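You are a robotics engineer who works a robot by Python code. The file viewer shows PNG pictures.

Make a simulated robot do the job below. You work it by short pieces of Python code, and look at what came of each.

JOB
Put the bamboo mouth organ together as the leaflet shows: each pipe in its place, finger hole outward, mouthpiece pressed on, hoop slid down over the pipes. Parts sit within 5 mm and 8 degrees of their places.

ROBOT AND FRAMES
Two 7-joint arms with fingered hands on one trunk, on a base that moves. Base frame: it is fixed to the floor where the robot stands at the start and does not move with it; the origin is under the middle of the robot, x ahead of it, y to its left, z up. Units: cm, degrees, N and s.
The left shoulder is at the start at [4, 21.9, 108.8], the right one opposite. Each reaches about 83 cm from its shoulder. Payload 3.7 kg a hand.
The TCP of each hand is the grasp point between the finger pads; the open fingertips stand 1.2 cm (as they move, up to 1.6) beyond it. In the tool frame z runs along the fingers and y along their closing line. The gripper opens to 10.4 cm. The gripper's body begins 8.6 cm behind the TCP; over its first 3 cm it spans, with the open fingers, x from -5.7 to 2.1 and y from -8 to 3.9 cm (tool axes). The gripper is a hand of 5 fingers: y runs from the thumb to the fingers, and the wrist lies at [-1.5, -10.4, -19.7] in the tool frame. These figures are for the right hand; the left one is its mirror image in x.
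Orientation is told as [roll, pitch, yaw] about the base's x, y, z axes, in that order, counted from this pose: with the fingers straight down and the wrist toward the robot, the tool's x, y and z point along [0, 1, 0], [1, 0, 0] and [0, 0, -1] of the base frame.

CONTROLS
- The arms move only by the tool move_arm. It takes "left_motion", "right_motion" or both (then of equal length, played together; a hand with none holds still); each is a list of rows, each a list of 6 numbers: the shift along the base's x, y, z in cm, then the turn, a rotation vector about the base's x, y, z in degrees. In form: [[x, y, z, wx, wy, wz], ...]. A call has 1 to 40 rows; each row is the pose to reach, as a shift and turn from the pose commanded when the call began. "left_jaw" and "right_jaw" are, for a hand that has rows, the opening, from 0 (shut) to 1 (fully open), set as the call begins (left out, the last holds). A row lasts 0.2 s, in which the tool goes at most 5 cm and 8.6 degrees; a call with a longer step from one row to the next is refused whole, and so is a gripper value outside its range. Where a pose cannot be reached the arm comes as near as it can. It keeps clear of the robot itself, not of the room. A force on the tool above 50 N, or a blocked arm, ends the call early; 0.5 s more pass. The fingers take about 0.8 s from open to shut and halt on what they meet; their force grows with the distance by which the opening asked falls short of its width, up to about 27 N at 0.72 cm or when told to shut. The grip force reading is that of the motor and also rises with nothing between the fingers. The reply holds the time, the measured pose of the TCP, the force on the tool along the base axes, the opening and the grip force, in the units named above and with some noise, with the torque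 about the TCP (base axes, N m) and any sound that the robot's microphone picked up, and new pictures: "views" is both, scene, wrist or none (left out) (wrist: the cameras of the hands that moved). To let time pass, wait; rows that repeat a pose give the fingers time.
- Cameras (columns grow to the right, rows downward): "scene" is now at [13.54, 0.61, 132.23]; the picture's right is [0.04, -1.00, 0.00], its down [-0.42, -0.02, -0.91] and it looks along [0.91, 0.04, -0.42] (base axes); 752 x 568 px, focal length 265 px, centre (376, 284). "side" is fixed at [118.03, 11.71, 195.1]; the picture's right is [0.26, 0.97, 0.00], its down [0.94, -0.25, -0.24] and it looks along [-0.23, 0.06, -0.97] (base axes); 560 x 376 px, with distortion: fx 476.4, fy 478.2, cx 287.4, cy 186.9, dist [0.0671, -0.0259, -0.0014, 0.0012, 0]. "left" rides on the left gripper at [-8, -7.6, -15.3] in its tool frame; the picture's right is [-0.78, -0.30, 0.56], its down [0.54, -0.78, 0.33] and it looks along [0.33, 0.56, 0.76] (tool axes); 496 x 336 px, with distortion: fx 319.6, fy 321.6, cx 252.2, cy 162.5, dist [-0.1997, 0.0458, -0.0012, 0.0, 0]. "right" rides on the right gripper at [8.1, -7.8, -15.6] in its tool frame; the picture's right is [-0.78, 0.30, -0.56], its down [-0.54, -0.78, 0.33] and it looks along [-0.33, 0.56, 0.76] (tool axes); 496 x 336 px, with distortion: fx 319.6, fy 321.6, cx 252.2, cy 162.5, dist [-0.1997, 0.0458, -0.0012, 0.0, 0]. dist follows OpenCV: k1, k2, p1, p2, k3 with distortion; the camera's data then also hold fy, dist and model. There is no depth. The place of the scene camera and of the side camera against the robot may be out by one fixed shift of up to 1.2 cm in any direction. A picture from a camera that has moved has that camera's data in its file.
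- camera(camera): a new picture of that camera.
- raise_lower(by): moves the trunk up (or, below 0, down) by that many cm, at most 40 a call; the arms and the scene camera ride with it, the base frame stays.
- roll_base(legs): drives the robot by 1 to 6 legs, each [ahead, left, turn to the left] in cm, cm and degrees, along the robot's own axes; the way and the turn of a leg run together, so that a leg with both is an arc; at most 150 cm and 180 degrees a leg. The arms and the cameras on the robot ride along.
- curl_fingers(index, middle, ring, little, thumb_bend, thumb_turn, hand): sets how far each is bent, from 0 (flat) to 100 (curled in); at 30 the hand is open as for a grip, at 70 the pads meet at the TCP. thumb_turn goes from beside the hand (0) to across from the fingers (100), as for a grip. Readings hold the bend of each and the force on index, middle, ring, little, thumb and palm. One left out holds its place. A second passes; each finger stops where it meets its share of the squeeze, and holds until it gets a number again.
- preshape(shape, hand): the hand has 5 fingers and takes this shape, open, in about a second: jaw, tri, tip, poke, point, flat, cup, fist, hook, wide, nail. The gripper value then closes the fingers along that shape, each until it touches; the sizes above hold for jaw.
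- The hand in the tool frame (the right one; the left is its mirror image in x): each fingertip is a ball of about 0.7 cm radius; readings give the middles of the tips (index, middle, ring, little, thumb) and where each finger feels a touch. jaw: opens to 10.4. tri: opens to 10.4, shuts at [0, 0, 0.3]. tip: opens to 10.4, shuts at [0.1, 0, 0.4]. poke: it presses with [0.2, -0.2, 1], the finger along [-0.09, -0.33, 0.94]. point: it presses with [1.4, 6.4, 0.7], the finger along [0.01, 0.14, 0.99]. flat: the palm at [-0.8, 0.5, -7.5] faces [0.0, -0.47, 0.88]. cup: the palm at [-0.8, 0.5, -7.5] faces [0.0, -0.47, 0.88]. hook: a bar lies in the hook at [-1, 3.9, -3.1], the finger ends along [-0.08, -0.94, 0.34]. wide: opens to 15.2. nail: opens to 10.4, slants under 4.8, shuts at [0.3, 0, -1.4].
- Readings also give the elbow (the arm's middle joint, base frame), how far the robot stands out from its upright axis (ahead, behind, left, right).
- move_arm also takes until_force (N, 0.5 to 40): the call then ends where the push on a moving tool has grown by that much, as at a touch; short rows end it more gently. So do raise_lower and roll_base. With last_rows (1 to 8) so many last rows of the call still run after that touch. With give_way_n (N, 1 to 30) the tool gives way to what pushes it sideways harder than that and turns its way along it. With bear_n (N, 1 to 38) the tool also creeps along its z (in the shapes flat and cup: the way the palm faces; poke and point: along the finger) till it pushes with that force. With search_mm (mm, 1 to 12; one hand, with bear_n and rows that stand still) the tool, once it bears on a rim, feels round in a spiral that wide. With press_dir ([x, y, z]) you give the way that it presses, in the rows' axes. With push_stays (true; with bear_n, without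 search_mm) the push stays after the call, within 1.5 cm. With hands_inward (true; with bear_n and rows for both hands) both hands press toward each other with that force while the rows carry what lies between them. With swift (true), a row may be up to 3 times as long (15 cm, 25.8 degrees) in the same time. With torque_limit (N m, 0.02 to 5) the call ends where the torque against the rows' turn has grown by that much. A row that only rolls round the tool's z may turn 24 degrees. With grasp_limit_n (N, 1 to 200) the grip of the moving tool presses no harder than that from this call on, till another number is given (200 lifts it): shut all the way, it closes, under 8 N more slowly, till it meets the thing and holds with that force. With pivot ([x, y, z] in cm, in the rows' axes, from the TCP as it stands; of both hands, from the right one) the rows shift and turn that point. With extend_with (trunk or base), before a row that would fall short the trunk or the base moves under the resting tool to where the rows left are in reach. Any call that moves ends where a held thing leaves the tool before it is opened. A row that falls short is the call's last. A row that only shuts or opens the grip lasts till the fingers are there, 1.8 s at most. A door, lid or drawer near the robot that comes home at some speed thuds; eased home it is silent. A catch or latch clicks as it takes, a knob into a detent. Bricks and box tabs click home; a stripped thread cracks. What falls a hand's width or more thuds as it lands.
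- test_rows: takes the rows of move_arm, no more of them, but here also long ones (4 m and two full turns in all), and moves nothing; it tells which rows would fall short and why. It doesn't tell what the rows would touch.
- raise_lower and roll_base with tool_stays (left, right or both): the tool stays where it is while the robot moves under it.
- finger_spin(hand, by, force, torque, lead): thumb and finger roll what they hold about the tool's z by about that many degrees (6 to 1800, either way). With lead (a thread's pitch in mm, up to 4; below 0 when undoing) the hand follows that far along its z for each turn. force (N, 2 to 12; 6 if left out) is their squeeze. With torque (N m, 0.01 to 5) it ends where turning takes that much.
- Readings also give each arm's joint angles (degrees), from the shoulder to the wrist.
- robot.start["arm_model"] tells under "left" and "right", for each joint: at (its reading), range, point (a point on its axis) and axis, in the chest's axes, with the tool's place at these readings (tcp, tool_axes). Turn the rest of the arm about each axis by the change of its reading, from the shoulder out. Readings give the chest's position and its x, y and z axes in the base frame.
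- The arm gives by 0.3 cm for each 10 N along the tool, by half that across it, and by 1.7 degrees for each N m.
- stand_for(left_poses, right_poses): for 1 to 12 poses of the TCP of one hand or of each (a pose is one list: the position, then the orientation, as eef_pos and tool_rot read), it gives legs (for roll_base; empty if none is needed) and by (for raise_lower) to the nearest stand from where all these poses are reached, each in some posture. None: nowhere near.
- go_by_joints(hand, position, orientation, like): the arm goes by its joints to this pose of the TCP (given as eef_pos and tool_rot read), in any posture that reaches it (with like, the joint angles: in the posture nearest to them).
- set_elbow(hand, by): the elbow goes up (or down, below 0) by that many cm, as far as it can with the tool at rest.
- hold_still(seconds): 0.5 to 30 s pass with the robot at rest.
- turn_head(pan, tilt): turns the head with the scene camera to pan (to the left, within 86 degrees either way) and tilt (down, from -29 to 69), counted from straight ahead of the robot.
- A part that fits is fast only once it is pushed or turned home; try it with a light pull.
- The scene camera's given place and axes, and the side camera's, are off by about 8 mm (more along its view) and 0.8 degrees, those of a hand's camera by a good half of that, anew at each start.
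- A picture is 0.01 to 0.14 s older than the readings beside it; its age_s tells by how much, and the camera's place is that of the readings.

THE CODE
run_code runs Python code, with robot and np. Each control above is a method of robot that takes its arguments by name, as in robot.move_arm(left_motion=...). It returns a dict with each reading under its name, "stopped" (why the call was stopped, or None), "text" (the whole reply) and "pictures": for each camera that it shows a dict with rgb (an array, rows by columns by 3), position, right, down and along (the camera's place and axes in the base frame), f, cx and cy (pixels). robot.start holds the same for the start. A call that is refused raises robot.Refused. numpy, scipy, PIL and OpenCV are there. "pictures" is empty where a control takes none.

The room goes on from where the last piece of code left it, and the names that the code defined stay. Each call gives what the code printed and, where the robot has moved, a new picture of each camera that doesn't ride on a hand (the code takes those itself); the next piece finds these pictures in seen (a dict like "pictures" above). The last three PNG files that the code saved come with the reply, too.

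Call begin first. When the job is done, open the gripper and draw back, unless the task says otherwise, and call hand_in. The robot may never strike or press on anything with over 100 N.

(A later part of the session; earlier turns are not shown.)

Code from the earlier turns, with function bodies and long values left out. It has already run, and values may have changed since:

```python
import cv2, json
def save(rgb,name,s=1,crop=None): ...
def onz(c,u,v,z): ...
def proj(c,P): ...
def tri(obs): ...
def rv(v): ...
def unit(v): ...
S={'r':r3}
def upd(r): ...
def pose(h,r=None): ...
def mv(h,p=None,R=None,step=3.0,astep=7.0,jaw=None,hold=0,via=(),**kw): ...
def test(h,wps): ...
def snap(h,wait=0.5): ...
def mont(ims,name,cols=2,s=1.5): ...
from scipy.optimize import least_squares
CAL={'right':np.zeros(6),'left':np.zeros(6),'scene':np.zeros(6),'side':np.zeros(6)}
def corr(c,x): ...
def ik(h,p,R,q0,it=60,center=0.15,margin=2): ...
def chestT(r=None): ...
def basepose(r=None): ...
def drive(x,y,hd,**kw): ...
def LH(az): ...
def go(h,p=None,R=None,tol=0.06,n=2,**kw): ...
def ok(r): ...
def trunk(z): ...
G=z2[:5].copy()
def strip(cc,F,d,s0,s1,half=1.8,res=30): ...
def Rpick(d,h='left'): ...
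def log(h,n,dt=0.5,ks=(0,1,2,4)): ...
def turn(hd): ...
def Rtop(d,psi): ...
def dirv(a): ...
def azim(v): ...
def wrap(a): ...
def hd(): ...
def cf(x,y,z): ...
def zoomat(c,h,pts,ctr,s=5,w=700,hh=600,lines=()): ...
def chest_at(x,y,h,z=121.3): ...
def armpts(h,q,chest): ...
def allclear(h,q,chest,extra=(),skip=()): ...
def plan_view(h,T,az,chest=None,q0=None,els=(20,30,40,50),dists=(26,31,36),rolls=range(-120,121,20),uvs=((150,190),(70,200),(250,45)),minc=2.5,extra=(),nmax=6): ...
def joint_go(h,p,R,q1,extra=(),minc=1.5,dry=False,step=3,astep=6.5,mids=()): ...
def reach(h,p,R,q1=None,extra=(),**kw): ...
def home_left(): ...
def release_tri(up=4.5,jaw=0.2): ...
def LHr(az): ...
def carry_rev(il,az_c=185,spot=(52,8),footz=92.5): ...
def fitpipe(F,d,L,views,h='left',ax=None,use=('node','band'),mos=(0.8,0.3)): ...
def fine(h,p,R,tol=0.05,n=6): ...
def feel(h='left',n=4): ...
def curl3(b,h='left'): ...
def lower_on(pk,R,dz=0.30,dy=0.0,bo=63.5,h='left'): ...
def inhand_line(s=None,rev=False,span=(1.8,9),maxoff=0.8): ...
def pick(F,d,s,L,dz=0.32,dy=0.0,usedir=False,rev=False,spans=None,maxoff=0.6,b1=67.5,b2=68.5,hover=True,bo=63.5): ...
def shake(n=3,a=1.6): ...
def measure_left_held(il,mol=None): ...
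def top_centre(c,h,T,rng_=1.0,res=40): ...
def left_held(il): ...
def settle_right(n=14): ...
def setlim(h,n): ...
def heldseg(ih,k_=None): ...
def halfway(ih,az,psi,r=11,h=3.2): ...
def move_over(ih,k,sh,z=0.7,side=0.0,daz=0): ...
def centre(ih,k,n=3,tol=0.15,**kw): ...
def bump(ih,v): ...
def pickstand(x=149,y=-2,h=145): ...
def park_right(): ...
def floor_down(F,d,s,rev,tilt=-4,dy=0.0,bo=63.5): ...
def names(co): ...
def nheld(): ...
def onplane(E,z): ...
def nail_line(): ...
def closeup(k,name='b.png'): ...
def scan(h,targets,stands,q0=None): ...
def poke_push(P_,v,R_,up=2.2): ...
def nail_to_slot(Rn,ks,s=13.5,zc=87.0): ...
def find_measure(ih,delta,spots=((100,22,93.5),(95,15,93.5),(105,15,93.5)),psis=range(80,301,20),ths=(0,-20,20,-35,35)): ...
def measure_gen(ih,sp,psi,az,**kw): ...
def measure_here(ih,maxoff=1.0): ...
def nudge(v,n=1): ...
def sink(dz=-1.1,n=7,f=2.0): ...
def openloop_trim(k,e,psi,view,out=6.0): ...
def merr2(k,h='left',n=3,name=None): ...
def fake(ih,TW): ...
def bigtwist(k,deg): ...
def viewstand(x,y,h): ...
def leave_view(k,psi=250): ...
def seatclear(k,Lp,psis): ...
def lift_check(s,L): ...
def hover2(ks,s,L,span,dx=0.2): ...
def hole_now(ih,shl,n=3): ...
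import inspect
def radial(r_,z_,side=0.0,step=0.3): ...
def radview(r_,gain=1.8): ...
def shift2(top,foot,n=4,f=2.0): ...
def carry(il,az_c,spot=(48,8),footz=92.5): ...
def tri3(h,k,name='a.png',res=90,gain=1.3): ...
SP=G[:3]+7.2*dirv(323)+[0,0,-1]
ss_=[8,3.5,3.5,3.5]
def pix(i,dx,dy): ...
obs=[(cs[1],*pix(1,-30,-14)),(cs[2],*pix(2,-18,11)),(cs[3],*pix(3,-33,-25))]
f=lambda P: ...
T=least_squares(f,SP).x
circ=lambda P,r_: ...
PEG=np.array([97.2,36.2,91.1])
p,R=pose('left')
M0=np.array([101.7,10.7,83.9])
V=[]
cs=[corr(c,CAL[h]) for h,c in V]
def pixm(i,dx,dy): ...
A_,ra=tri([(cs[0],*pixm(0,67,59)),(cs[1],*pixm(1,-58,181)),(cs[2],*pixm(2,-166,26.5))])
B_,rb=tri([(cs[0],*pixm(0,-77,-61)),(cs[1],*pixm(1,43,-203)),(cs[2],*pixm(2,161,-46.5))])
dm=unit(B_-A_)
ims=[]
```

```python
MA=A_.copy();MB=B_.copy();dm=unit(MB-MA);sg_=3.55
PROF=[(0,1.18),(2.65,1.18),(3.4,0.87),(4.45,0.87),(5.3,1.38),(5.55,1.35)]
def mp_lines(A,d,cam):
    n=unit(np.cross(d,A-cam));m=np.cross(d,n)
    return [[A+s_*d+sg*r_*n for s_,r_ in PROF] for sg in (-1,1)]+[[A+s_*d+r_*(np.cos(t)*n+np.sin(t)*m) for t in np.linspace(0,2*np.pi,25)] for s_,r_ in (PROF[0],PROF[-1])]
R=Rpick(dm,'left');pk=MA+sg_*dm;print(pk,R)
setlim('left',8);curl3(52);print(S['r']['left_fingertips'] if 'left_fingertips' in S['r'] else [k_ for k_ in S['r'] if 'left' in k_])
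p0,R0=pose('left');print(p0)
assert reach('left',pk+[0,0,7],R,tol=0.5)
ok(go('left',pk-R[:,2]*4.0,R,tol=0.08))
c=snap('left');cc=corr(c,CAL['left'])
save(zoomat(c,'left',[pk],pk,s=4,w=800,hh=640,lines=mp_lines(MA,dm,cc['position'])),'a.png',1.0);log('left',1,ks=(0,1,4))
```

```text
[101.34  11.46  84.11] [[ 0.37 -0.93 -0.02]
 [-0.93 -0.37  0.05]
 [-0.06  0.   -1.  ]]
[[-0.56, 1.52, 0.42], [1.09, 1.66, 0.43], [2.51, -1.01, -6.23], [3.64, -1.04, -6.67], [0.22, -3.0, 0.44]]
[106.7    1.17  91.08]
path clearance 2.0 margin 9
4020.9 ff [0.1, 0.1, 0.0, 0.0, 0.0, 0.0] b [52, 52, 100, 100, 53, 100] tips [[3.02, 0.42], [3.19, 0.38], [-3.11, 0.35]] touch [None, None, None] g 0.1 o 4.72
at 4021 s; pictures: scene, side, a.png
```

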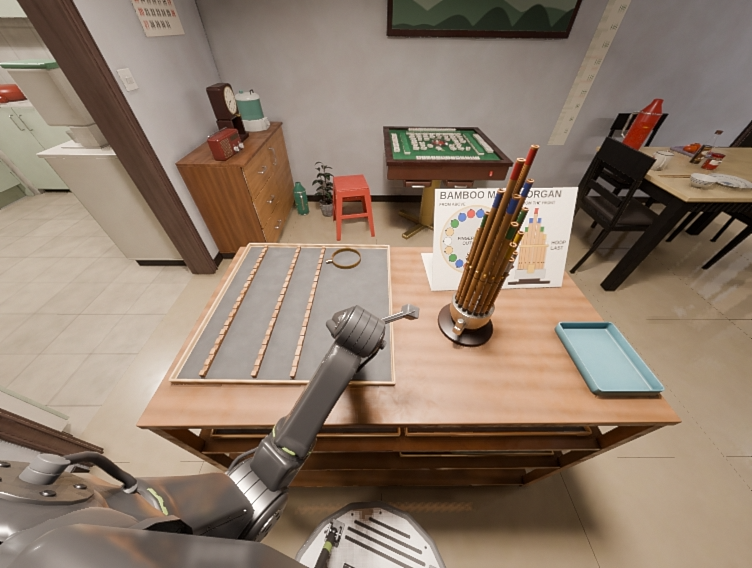

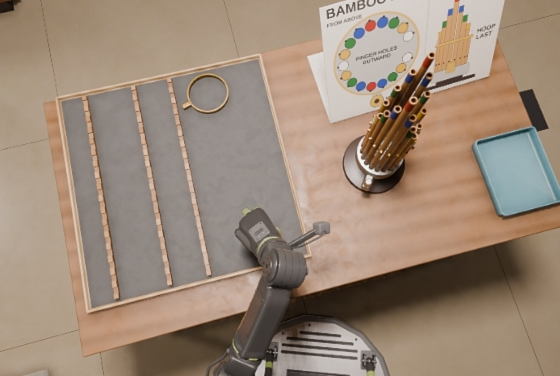

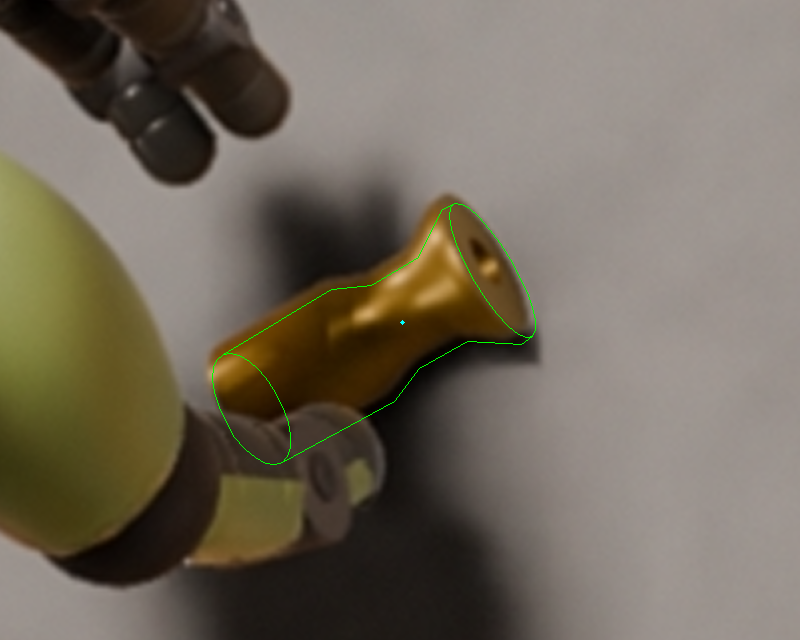

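```python
print(S['r']['left_elbow']);upd(robot.set_elbow(hand='left',by=10));print(S['r']['left_elbow'],S['r']['left_joint angles'])
pk=MA+sg_*dm+0.15*R[:,1]+0.04*R[:,0];pt=pk-R[:,2]*0.33
ok(go('left',pt-2.5*R[:,2],R,tol=0.06))
r=mv('left',pt,R,step=0.3,until_force=3,hold=1);assert not r['stopped']
print(fine('left',pt,R),S['r']['left_finger forces'])
curl3(59);log('left',1,ks=(0,1,4))
save(zoomat(snap('left'),'left',[pk],pk,s=4,w=800,hh=640),'a.png',1.0)
```

```text
[131.09, -3.41, 92.29]
[128.48, -6.74, 92.93] [13.0, 9.4, -24.3, 117.0, 160.6, 105.8, -121.4]
[ 0.02 -0.09 -0.04] [0.0, 0.0, 0.1, 0.0, 0.0, 0.1]
4030.1 ff [0.0, 0.0, 0.0, 0.0, 0.0, 0.0] b [58, 59, 100, 100, 58, 100] tips [[2.17, 0.36], [2.16, 0.36], [-2.25, 0.28]] touch [None, None, None] g 0.0 o 2.99
at 4031 s; pictures: scene, side, a.png
```

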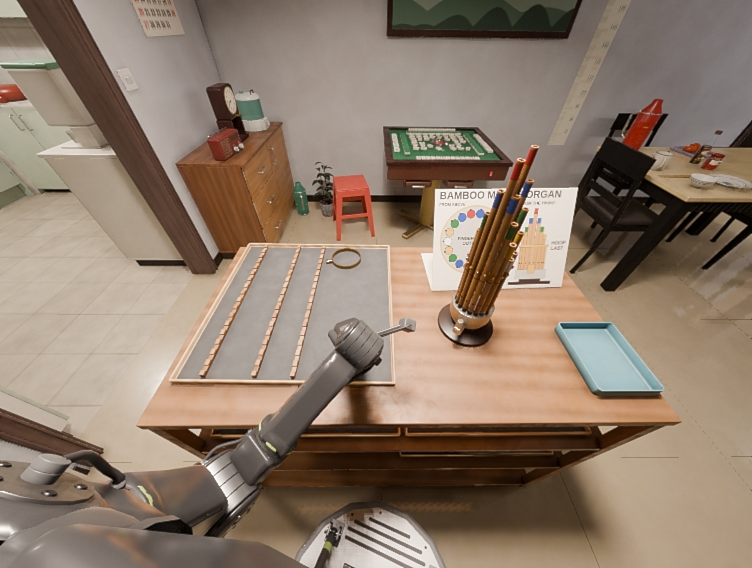

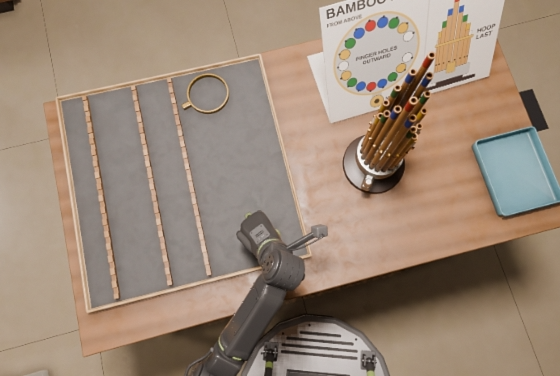

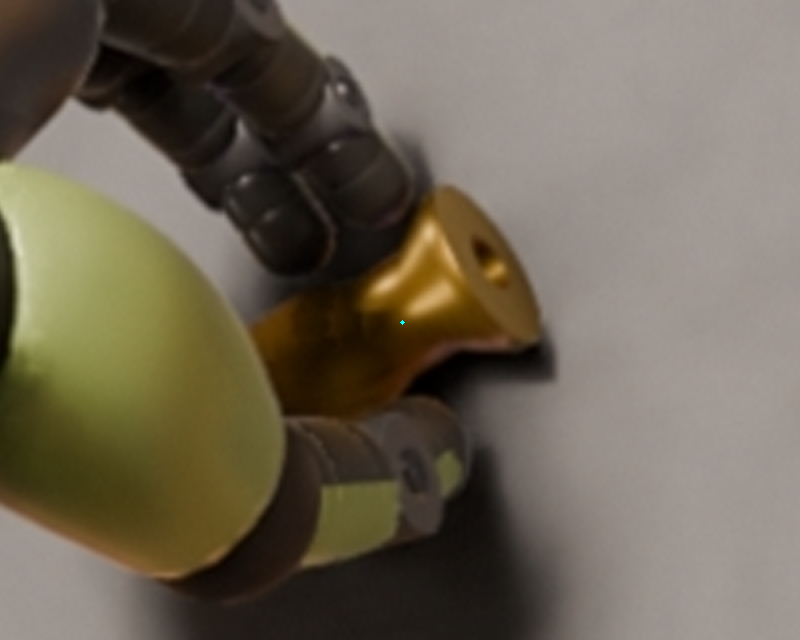

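```python
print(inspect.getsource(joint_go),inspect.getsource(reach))
curl3(52);ok(mv('left',pt+[0,0,6],R,step=1.0));ok(go('left',np.array([96,4,104.]),R,tol=2))
o,A=chestT();print(ik('left',A.T@(np.array([96,4,104.])-o),A.T@R,[30,58,-51,100,39,-61,56]),ik('left',A.T@(pt-o),A.T@R,[30,58,-51,100,39,-61,56]))
```

```text
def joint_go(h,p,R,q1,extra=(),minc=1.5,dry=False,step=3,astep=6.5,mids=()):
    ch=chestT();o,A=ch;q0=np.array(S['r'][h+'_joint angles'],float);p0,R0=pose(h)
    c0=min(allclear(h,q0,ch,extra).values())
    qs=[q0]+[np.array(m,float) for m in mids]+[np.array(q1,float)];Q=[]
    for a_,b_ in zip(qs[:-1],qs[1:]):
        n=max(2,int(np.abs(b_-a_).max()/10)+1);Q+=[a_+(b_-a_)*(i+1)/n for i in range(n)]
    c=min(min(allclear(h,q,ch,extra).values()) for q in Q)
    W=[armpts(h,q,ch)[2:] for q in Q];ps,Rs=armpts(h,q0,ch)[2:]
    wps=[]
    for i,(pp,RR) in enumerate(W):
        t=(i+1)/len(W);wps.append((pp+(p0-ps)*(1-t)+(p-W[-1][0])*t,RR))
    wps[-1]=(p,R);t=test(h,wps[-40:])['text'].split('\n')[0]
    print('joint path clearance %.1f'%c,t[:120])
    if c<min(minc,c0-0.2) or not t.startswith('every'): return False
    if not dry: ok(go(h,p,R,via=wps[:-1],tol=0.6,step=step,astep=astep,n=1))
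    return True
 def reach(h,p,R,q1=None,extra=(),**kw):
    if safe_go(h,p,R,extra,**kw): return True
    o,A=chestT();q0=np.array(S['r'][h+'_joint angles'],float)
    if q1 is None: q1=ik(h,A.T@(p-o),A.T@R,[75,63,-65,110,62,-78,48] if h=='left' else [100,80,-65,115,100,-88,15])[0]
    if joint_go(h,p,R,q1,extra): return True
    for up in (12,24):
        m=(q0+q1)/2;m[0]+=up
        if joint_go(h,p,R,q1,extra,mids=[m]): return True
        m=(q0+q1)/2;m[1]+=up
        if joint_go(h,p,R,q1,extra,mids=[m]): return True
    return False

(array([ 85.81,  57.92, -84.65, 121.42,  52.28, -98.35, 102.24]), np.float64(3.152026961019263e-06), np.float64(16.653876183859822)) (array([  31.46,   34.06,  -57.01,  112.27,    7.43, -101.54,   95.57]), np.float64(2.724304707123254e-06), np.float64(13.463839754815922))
at 4037 s; pictures: scene, side
```

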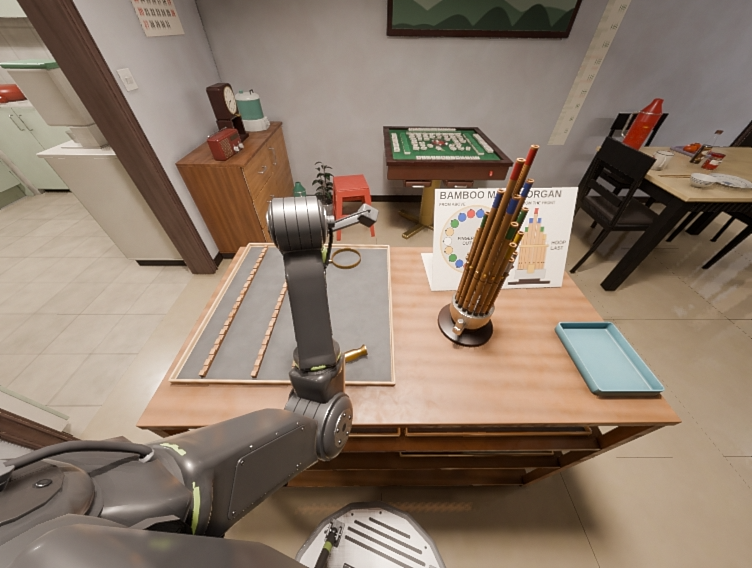

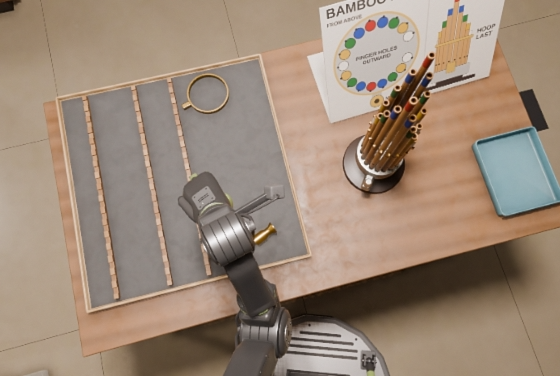

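```python
print(S['r']['left_joint angles'])
ph=cf(50,30,108);Rh=Rtop([0,0,1],hd()+20)
q1=ik('left',A.T@(ph-o),A.T@Rh,[75,63,-65,110,62,-78,48])[0];print(q1)
if joint_go('left',ph,Rh,q1,dry=True,minc=4): joint_go('left',ph,Rh,q1,minc=4)
print(S['r']['left_joint angles'],S['r']['left_elbow'])
```

```text
[34.5, -11.0, 8.0, 122.0, 143.6, 115.1, -169.4]
[ 87.82  62.82 -79.01 113.92  58.06 -85.87  69.83]
joint path clearance 5.3 left hand would fall short: row 20, 21, 22, 23, 24 (row 20: joint 3, 5 at its end (1 is at the shoulder); short by 1.0 c
[34.5, -11.0, 8.0, 122.0, 143.6, 115.1, -169.4] [121.89, 6.06, 98.77]
at 4037 s; pictures: scene, side
```

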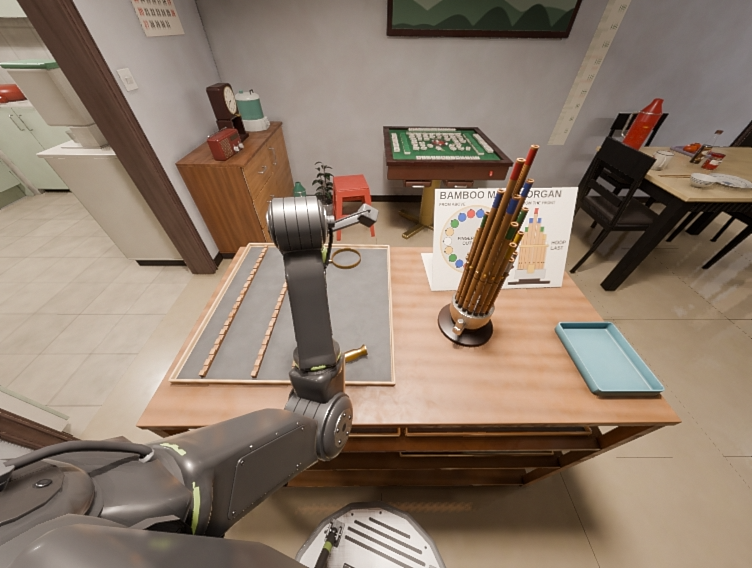

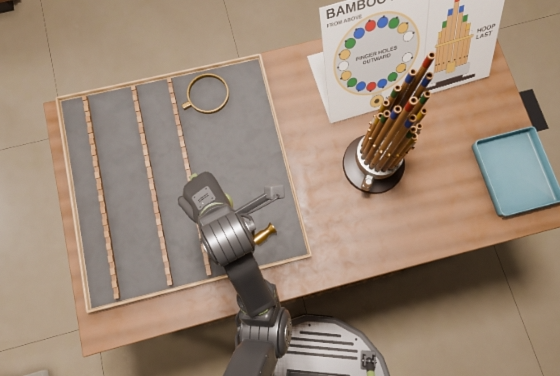

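```python
drive(178,0,185);print(basepose(),pose('left')[0],pose('right')[0])
ph=cf(50,30,110);print(ph)
try:
    r=upd(robot.go_by_joints(hand='left',position=[float(x) for x in ph],orientation=[0,0,float(wrap(hd()+10))],like=[87.,62.,-79.,113.,58.,-85.,60.]))
    print(r['stopped'],r['left_joint angles'],pose('left'))
except robot.Refused as e: print(e)
```

```text
[ 177.76    0.19 -175.2 ] [132.95 -30.82 104.25] [144.07  37.49 120.92]
[130.04 -33.88 110.  ]
None [84.3, 64.5, -70.9, 113.8, 62.0, -83.8, 57.1] (array([130.04, -33.85, 109.94]), array([[ 0.26, -0.97,  0.  ],
       [-0.97, -0.26, -0.  ],
       [ 0.  , -0.  , -1.  ]]))
at 4046 s; pictures: scene, side
```

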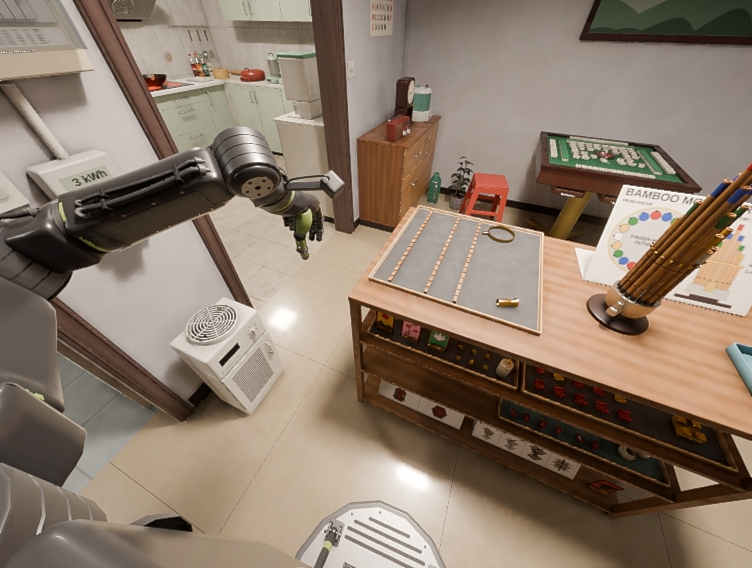

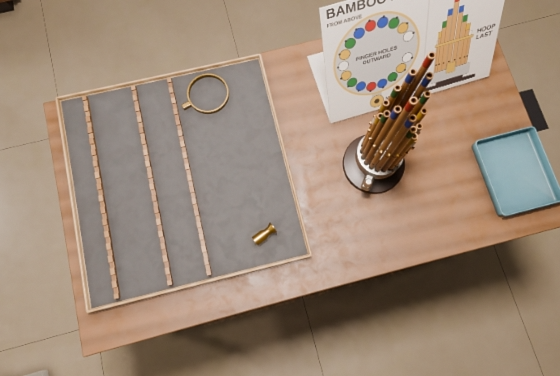

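```python
Rm=Rpick(dm,'left')
for st in [(150,25,180),(152,35,180),(155,42,180),(158,30,170),(156,45,190),(152,28,170)]:
    ch=chest_at(*st,z=121);o,A=ch;out=[]
    q,e,mg=ik('left',A.T@(pt-o),A.T@Rm,[31,45,-57,112,20,-80,70]);out.append(('pick',round(float(e),1),int(mg),np.round(armpts('left',q,ch)[0][1] if False else q).astype(int).tolist()))
    for azw in (290,305,320):
        q,e,mg=ik('left',A.T@(PEG+[0,0,1.4]-o),A.T@LH(azw),[10,30,-20,110,60,-30,30]);out.append((azw,round(float(e),1),int(mg),np.round(q).astype(int).tolist(),{a:round(float(b),1) for a,b in allclear('left',q,ch).items()}))
    print(st);[print('   ',x) for x in out]
```

```text
(150, 25, 180)
    ('pick', 0.0, 24, [42, 32, -63, 107, 15, -90, 82])
    (290, 0.0, 17, [9, -5, -29, 85, 36, -7, 55], {'pipes': 1.0, 'chest': -1.1, 'leaflet': 18.8, 'table': -1.0})
    (305, 0.0, 2, [0, -21, -20, 85, -63, -3, 134], {'pipes': 1.1, 'chest': -0.9, 'leaflet': 19.4, 'table': 0.5})
    (320, 2.0, 2, [8, -11, -43, 80, -84, -41, 170], {'pipes': 1.7, 'chest': -0.9, 'leaflet': 19.9, 'table': 0.6})
(152, 35, 180)
    ('pick', 0.0, 36, [40, 45, -56, 106, 22, -78, 75])
    (290, 0.0, 34, [12, 12, -30, 89, 65, -6, 42], {'pipes': 1.0, 'chest': -1.1, 'leaflet': 18.8, 'table': -0.8})
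    (305, 0.0, 14, [2, -9, -15, 92, 22, -7, 60], {'pipes': 1.1, 'chest': -0.9, 'leaflet': 19.4, 'table': 0.5})
    (320, 0.0, 24, [8, 2, -38, 91, 105, 36, -10], {'pipes': 1.2, 'chest': -0.9, 'leaflet': 20.1, 'table': 0.8})
(155, 42, 180)
    ('pick', 0.0, 46, [40, 50, -52, 97, 29, -69, 66])
    (290, 0.0, 35, [13, 13, -18, 84, 96, -18, 11], {'pipes': 1.0, 'chest': -1.1, 'leaflet': 18.8, 'table': -0.3})
    (305, 0.0, 24, [6, 2, -13, 90, 42, -8, 52], {'pipes': 1.1, 'chest': -0.9, 'leaflet': 19.4, 'table': 0.5})
    (320, 0.0, 4, [2, -19, -1, 91, 12, -4, 59], {'pipes': 1.2, 'chest': -0.9, 'leaflet': 20.1, 'table': 0.8})
(158, 30, 170)
    ('pick', 0.0, 35, [40, 46, -54, 100, 23, -80, 78])
    (290, 0.0, 31, [16, 8, -21, 81, 61, -5, 43], {'pipes': 1.0, 'chest': -1.1, 'leaflet': 18.8, 'table': -0.8})
    (305, 0.0, 9, [9, -14, -4, 84, 20, -5, 58], {'pipes': 1.1, 'chest': -0.9, 'leaflet': 19.4, 'table': 0.5})
    (320, 0.0, 23, [15, 0, -33, 81, 103, 40, -6], {'pipes': 1.2, 'chest': -0.9, 'leaflet': 20.1, 'table': 0.8})
(156, 45, 190)
    ('pick', 0.0, 50, [48, 37, -56, 83, 30, -65, 54])
    (290, 0.0, 28, [22, 5, -20, 71, 100, -26, 2], {'pipes': 1.0, 'chest': -1.1, 'leaflet': 18.8, 'table': 0.0})
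    (305, 0.0, 28, [17, 5, -26, 80, 58, -5, 44], {'pipes': 1.1, 'chest': -0.9, 'leaflet': 19.4, 'table': 0.5})
    (320, 0.0, 7, [8, -16, -9, 83, 18, -4, 58], {'pipes': 1.2, 'chest': -0.9, 'leaflet': 20.1, 'table': 0.8})
(152, 28, 170)
    ('pick', 0.0, 28, [36, 48, -56, 113, 19, -87, 86])
    (290, 0.0, 24, [5, 2, -18, 92, 41, -8, 53], {'pipes': 1.0, 'chest': -1.1, 'leaflet': 18.8, 'table': -1.0})
    (305, 0.0, 4, [-2, -18, -7, 93, 11, -4, 60], {'pipes': 1.1, 'chest': -0.9, 'leaflet': 19.4, 'table': 0.5})
    (320, 0.0, 2, [5, -6, -31, 89, -85, -38, 170], {'pipes': 1.2, 'chest': -0.9, 'leaflet': 20.1, 'table': 0.8})
at 4046 s; pictures: none, as the robot has not moved
```

```python
PIT=16
def Ry_t(a): return rv(np.array([0,1.,0])*a)
Rt_=[Rm@Ry_t(sg*PIT) for sg in (1,-1)];sg=[1,-1][int(np.argmin([R_[:,2]@dm for R_ in Rt_]))]
Rmp=Rm@Ry_t(sg*PIT);LHp=lambda az:LH(az)@Ry_t(sg*PIT);print(Rmp.T@dm,LHp(300).T@[0,0,1],LHp(300)[:,2])
for st in [(152,35,180),(155,42,180),(152,40,185),(152,40,175),(156,45,190)]:
    ch=chest_at(*st,z=121);o,A=ch;out=[]
    q,e,mg=ik('left',A.T@(pt-o),A.T@Rmp,[31,45,-57,112,20,-80,70]);out.append(('pick',round(float(e),1),int(mg),np.round(q).astype(int).tolist(),{a:round(float(b),1) for a,b in allclear('left',q,ch).items()}))
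    for azw in (285,295,305):
        q,e,mg=ik('left',A.T@(PEG+[0,0,1.4]-o),A.T@LHp(azw),[20,30,-30,100,60,-30,40]);out.append((azw,round(float(e),1),int(mg),np.round(q).astype(int).tolist(),{a:round(float(b),1) for a,b in allclear('left',q,ch).items()}))
    print(st);[print('   ',x) for x in out]
    for az in (10,35,60):
        o_=plan_view('right',PEG,az,chest=ch,q0=[30,30,-30,100,60,-40,30],els=(10,20),dists=(22,26),rolls=range(-120,121,30),uvs=((420,200),(350,190),(250,45)),minc=2.5,nmax=3)
        print('    right view',az,[(x['el'],x['dist'],x['uv'],x['roll'],int(x['mg'])) for x in o_])
```

```text
[-0.96 -0.   -0.28] [-0.96  0.   -0.28] [-0.48  0.83 -0.28]
(152, 35, 180)
    ('pick', 0.0, 22, [50, 39, -69, 100, 21, -92, 73], {'pipes': 13.0, 'chest': 10.3, 'leaflet': 28.6, 'table': -1.3})
    (285, 0.0, 37, [17, 14, -29, 95, 36, -26, 65], {'pipes': 0.8, 'chest': -1.1, 'leaflet': 18.9, 'table': 2.4})
    (295, 0.0, 29, [10, 6, -25, 99, 11, -29, 80], {'pipes': 0.9, 'chest': -1.1, 'leaflet': 19.3, 'table': 3.0})
    (305, 0.0, 22, [7, 0, -25, 101, -14, -31, 97], {'pipes': 0.9, 'chest': -0.9, 'leaflet': 19.8, 'table': 3.6})
    right view 10 [(20, 26, (420, 200), 30, 40), (20, 26, (350, 190), 0, 32), (20, 26, (350, 190), 30, 36)]
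    right view 35 [(20, 26, (420, 200), 30, 46), (10, 26, (250, 45), -120, 19)]
    right view 60 []
(155, 42, 180)
    ('pick', 0.0, 32, [49, 44, -63, 93, 23, -83, 63], {'pipes': 13.0, 'chest': 10.3, 'leaflet': 28.6, 'table': -1.3})
    (285, 0.0, 45, [21, 23, -27, 90, 59, -24, 51], {'pipes': 0.8, 'chest': -1.1, 'leaflet': 18.9, 'table': 2.9})
    (295, 0.0, 37, [14, 14, -20, 96, 30, -27, 69], {'pipes': 0.9, 'chest': -1.1, 'leaflet': 19.3, 'table': 3.5})
    (305, 0.0, 28, [9, 6, -17, 99, 6, -29, 83], {'pipes': 0.9, 'chest': -0.9, 'leaflet': 19.8, 'table': 3.6})
    right view 10 [(20, 26, (420, 200), 30, 39), (20, 26, (350, 190), 0, 40), (20, 26, (350, 190), 30, 34)]
    right view 35 [(20, 26, (420, 200), 30, 37), (10, 26, (250, 45), -120, 30)]
    right view 60 []
(152, 40, 185)
    ('pick', 0.0, 28, [50, 38, -66, 96, 21, -86, 65], {'pipes': 13.0, 'chest': 10.3, 'leaflet': 28.6, 'table': -1.3})
    (285, 0.0, 41, [20, 18, -32, 92, 51, -25, 55], {'pipes': 0.8, 'chest': -1.1, 'leaflet': 18.9, 'table': 2.8})
    (295, 0.0, 33, [13, 10, -26, 97, 24, -28, 72], {'pipes': 0.9, 'chest': -1.1, 'leaflet': 19.3, 'table': 3.3})
    (305, 0.0, 26, [8, 3, -24, 100, -1, -30, 87], {'pipes': 0.9, 'chest': -0.9, 'leaflet': 19.8, 'table': 3.6})
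    right view 10 [(20, 26, (420, 200), 30, 39), (20, 26, (350, 190), 0, 32), (20, 26, (350, 190), 30, 36)]
    right view 35 [(20, 26, (420, 200), 30, 46), (10, 26, (250, 45), -120, 20)]
    right view 60 []
(152, 40, 175)
    ('pick', 0.0, 27, [44, 52, -63, 105, 23, -87, 72], {'pipes': 13.0, 'chest': 10.3, 'leaflet': 28.6, 'table': -1.3})
    (285, 0.0, 43, [10, 23, -20, 101, 46, -26, 60], {'pipes': 0.8, 'chest': -1.1, 'leaflet': 18.9, 'table': 2.6})
    (295, 0.0, 36, [4, 13, -15, 105, 22, -29, 73], {'pipes': 0.9, 'chest': -1.1, 'leaflet': 19.3, 'table': 3.1})
    (305, 0.0, 28, [1, 5, -14, 108, -2, -31, 87], {'pipes': 0.9, 'chest': -0.9, 'leaflet': 19.8, 'table': 3.6})
    right view 10 [(20, 26, (420, 200), 30, 40), (20, 26, (350, 190), 0, 39), (20, 26, (350, 190), 30, 35)]
    right view 35 [(20, 26, (420, 200), 30, 37), (10, 26, (250, 45), -120, 27)]
    right view 60 []
(156, 45, 190)
    ('pick', 0.0, 38, [54, 31, -63, 79, 22, -77, 53], {'pipes': 13.0, 'chest': 10.3, 'leaflet': 28.6, 'table': -1.3})
    (285, 0.0, 40, [32, 18, -37, 77, 77, -24, 34], {'pipes': 0.8, 'chest': -1.1, 'leaflet': 18.9, 'table': 2.9})
    (295, 0.0, 36, [25, 13, -32, 84, 43, -23, 61], {'pipes': 0.9, 'chest': -1.1, 'leaflet': 19.3, 'table': 3.6})
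    (305, 0.0, 28, [19, 5, -26, 89, 15, -26, 79], {'pipes': 0.9, 'chest': -0.9, 'leaflet': 19.8, 'table': 3.6})
    right view 10 [(20, 26, (420, 200), 30, 40), (20, 26, (350, 190), 0, 39), (20, 26, (350, 190), 30, 33)]
    right view 35 [(20, 26, (420, 200), 30, 43), (10, 26, (250, 45), -120, 28)]
    right view 60 []
at 4046 s; pictures: none, as the robot has not moved
```

```python
turn(180);drive(155,42,180);trunk(121);print(basepose())
R=Rmp;pk=MA+sg_*dm
t=test('left',[(pk-R[:,2]*9,R),(pk-R[:,2]*4,R),(pk,R)])['text'].split('\n')[0];print(t);assert t.startswith('every')
ok(go('left',pk-R[:,2]*4.0,R,via=[(pk-R[:,2]*10,R)],tol=0.08))
c=snap('left');cc=corr(c,CAL['left'])
save(zoomat(c,'left',[pk],pk,s=4,w=800,hh=640,lines=mp_lines(MA,dm,cc['position'])),'a.png',1.0);print(S['r']['left_joint angles'],S['r']['left_elbow'])
```

```text
[ 154.74   41.05 -179.1 ]
every row is in reach
[68.9, 45.7, -85.7, 97.4, 34.7, -83.2, 74.9] [129.06, -2.72, 112.76]
at 4055 s; pictures: scene, side, a.png
```

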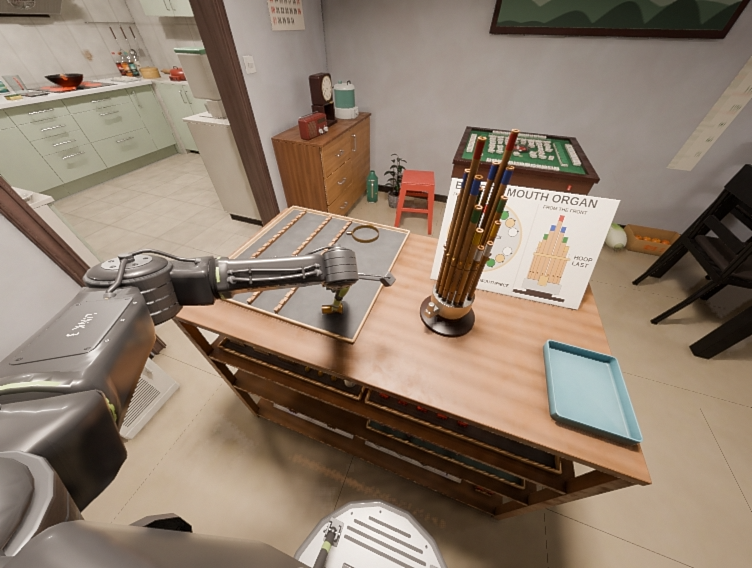

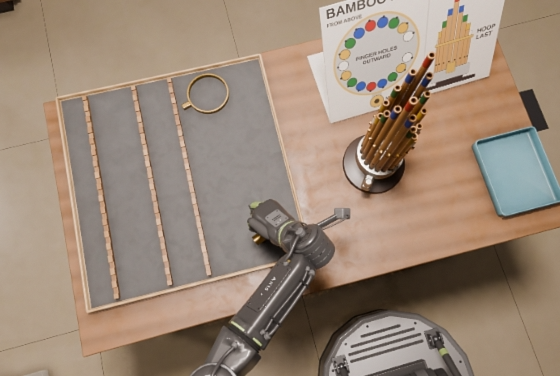

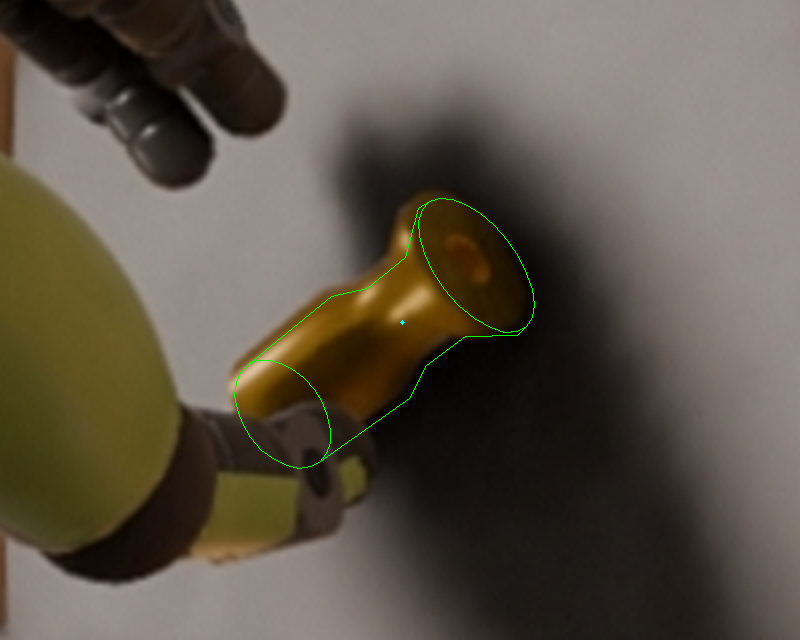

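```python
pk=MA+3.42*dm+0.15*R[:,1];pt=pk-R[:,2]*0.27
ok(go('left',pt-2.5*R[:,2],R,tol=0.06))
r=mv('left',pt,R,step=0.3,until_force=3,hold=1);assert not r['stopped']
print(fine('left',pt,R),S['r']['left_finger forces'])
curl3(59);log('left',1,ks=(0,1,4))
upd(robot.curl_fingers(index=64.5,middle=62.5,thumb_bend=65,hand='left'));feel(n=2);log('left',1,ks=(0,1,4))
save(zoomat(snap('left'),'left',[pk],pk,s=4,w=800,hh=640),'a.png',1.0)
```

```text
[ 0.05 -0.15  0.07] [0.0, 0.0, 0.0, 0.1, 0.1, 0.1]
4060.9 ff [0.0, 0.1, 0.0, 0.1, 0.0, 0.0] b [59, 59, 100, 100, 59, 100] tips [[2.11, 0.4], [2.05, 0.38], [-2.1, 0.3]] touch [None, None, None] g 0.0 o 2.88
  t 4063.1 z 84.34 Fz 0.71 ff [1.9 2.4 3.9] tipz [0.36 0.37 0.38] touchz [0.4  0.63 0.41] dz [0.04 0.26 0.03] y [ 1.2   1.31 -0.85] b [61.0, 61.0, 63.0]
4063.6 ff [1.9, 2.4, 0.1, 0.0, 3.9, 0.0] b [61, 61, 100, 100, 63, 100] tips [[1.78, 0.36], [1.76, 0.37], [-1.37, 0.38]] touch [[-0.6, 1.22, 0.32], [0.95, 1.28, 0.57], [0.12, -0.9, 0.48]] g 4.6 o 1.79
at 4064 s; pictures: scene, side, a.png
```

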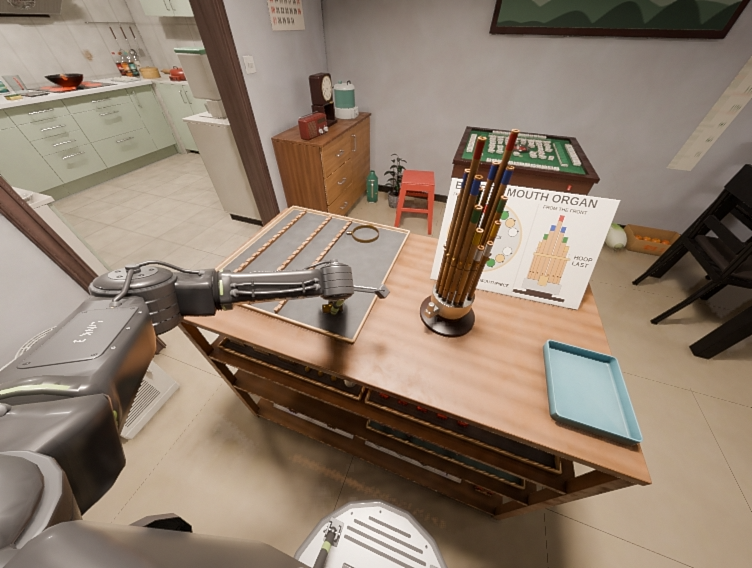

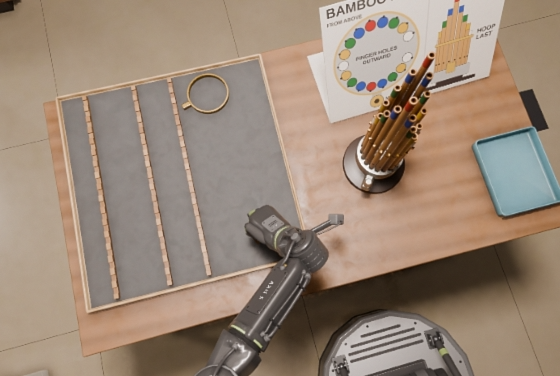

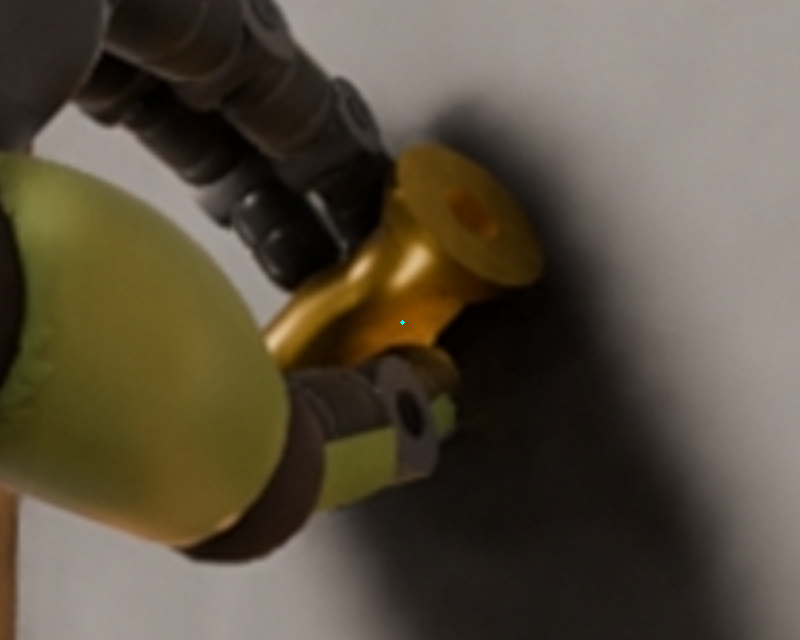

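```python
upd(robot.curl_fingers(index=65.5,middle=63.5,thumb_bend=66,hand='left'));feel(n=2)
p,R=pose('left');ok(mv('left',p+[0,0,1.0],R,step=0.25));feel(n=3);log('left',1,ks=(0,1,4))
c1=snap('left')
rows=[]
for i in range(3): rows+=[[0,0,1.4,0,0,0],[0,0,1.4,0,0,0],[0,0,0,0,0,0],[0,0,0,0,0,0]]
r=upd(robot.move_arm(left_motion=rows));print(r['stopped']);feel(n=3);c2=snap('left')
mont([zoomat(c_,'left',[],c_['tcp'][0]+0.3*c_['tcp'][1][:,2],s=4,w=600,hh=520) for c_ in (c1,c2)],'a.png',2,1)
```

```text
t 4066.0 z 84.38 Fz 1.71 ff [1.1 2.6 3.3] tipz [0.47 0.37 0.4 ] touchz [0.51 0.43 0.47] dz [0.04 0.07 0.07] y [ 0.93  1.1  -1.12] b [62.0, 64.0, 67.0]
  t 4068.7 z 85.29 Fz -0.63 ff [2.  1.4 3.2] tipz [0.47 0.43 0.26] touchz [0.53 0.67 0.4 ] dz [0.06 0.24 0.14] y [ 0.97  1.21 -0.99] b [62.0, 61.0, 64.0]
4069.2 ff [2.0, 1.4, 0.0, 0.1, 3.2, 0.0] b [62, 61, 100, 100, 64, 100] tips [[1.52, 0.47], [1.76, 0.43], [-1.67, 0.26]] touch [[-0.65, 0.95, 0.52], [1.02, 1.21, 0.77], [0.19, -0.97, 0.39]] g 3.6 o 1.77
None
  t 4074.0 z 85.43 Fz -0.38 ff [2.  1.3 3.2] tipz [0.47 0.43 0.26] touchz [0.5  0.71 0.38] dz [0.03 0.28 0.12] y [ 0.97  1.19 -0.96] b [62.0, 61.0, 64.0]
at 4075 s; pictures: scene, side, a.png
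```

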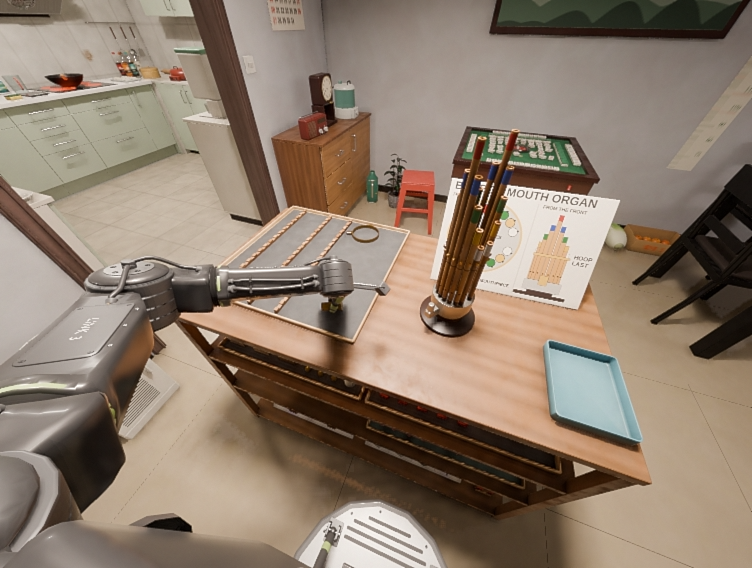

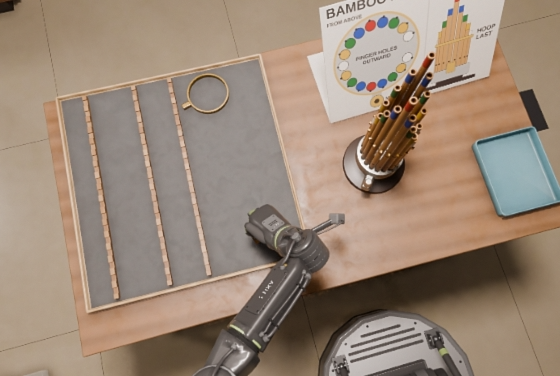

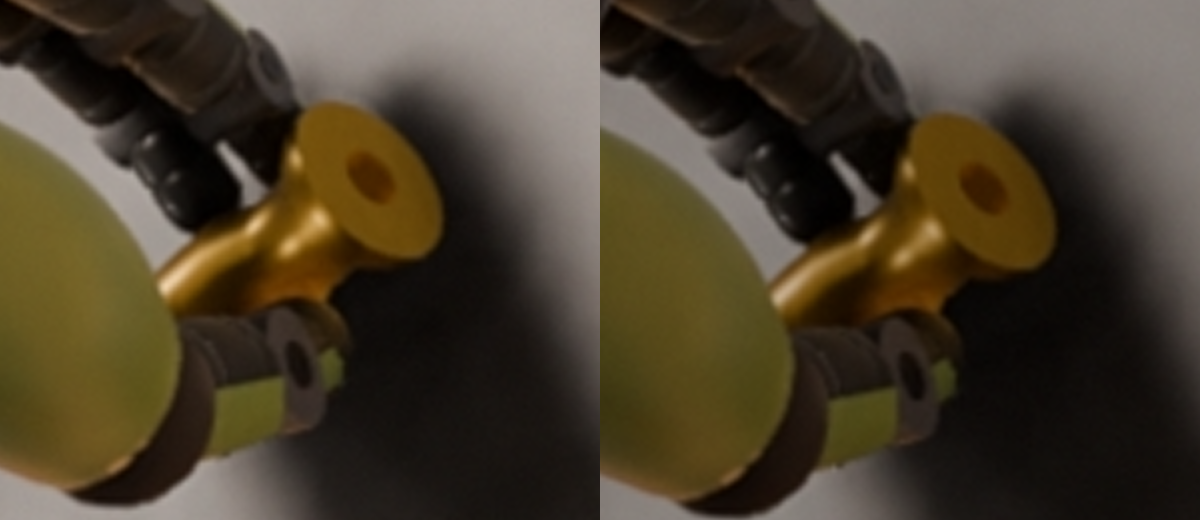

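```python
p,R=pose('left');R=Rmp
r=mv('left',pt,R,step=0.2,hold=1,until_force=4);print(r['stopped'],pose('left')[0]-pt)
curl3(58);c1=snap('left')
pt2=pt+np.array([0,0,-0.22])
mv('left',pt2,R,hold=1,until_force=3);print(fine('left',pt2,R),S['r']['left_finger forces'])
c2=snap('left');cc=corr(c2,CAL['left'])
mont([zoomat(c_,'left',[],c_['tcp'][0]+0.3*c_['tcp'][1][:,2],s=4,w=600,hh=520,lines=mp_lines(MA+0.15*R[:,1],dm,cc['position'])) for c_ in (c1,c2)],'a.png',2,1)
```

```text
None [ 0.05 -0.01  0.03]
[ 0.02  0.11 -0.06] [1.7, 0.1, 0.0, 0.0, 0.0, 0.0]
at 4079 s; pictures: scene, side, a.png
```

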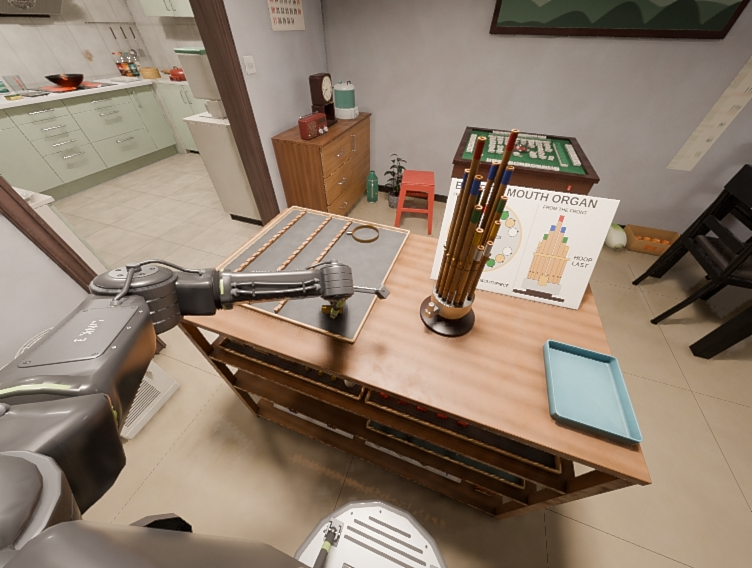

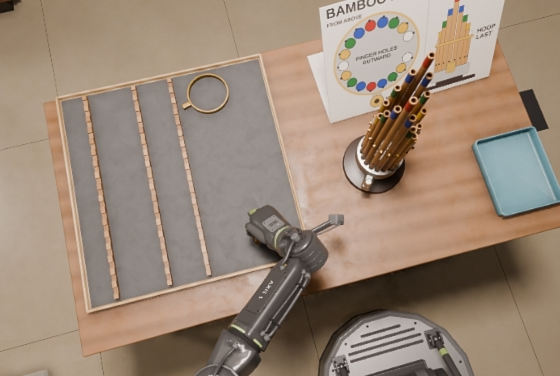

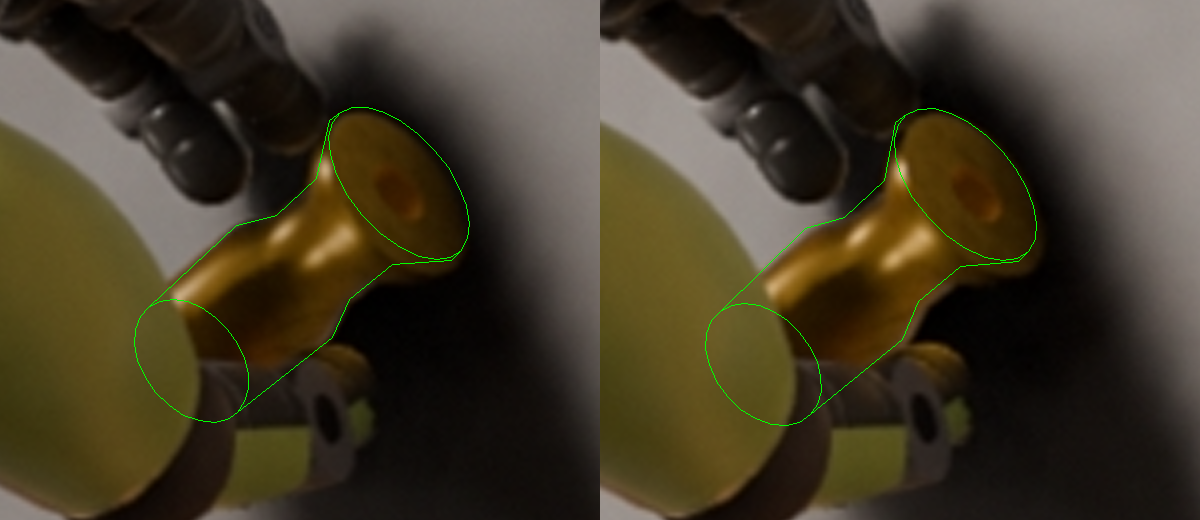

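```python
upd(robot.move_arm(left_motion=[[0,-0.05,0.1,0,0,0]]*3));print(pose('left')[0],S['r']['left_finger forces'])
upd(robot.curl_fingers(index=64.5,middle=62.5,thumb_bend=65,hand='left'));feel(n=2)
upd(robot.curl_fingers(index=66,middle=63.5,thumb_bend=66,hand='left'));feel(n=2)
p,R=pose('left');ok(mv('left',p+[0,0,1.0],R,step=0.25));feel(n=3);log('left',1,ks=(0,1,4))
c1=snap('left')
r=upd(robot.move_arm(left_motion=rows));print(r['stopped']);feel(n=3);c2=snap('left')
mont([cv2.resize(c_['rgb'][150:290,200:360],None,fx=4,fy=4) for c_ in (c1,c2)],'a.png',2,1)
```

```text
[101.22  11.47  84.09] [1.0, 0.0, 0.0, 0.0, 0.0, 0.0]
  t 4082.2 z 84.09 Fz 0.47 ff [0.8 2.  2.2] tipz [0.49 0.42 0.32] touchz [1.3  0.36 0.3 ] dz [ 0.81 -0.05 -0.02] y [ 2.23  1.17 -0.91] b [58.0, 62.0, 64.0]
  t 4084.0 z 84.2 Fz 1.19 ff [1.8 2.2 2.6] tipz [0.47 0.4  0.28] touchz [1.14 0.4  0.32] dz [ 0.67 -0.01  0.03] y [ 1.86  1.11 -1.02] b [60.0, 62.0, 64.0]
  t 4086.9 z 85.08 Fz -0.56 ff [0.6 1.8 2.4] tipz [0.62 0.42 0.28] touchz [0.38 0.47 0.41] dz [-0.24  0.05  0.13] y [ 1.23  1.21 -0.94] b [60.0, 62.0, 65.0]
4087.4 ff [1.0, 2.3, 0.1, 0.0, 3.3, 0.0] b [60, 63, 100, 100, 65, 100] tips [[1.67, 0.62], [1.6, 0.31], [-1.64, 0.44]] touch [[-1.01, 1.1, 0.48], [1.12, 1.06, 0.35], [0.19, -1.04, 0.44]] g 3.3 o 1.88
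None
  t 4092.2 z 85.09 Fz 0.52 ff [1.2 0.1 1.3] tipz [0.68 0.34 0.3 ] touchz [0.86  nan 0.59] dz [0.18  nan 0.29] y [ 0.88   nan -0.79] b [61.0, 63.0, 65.0]
at 4093 s; pictures: scene, side, a.png
```

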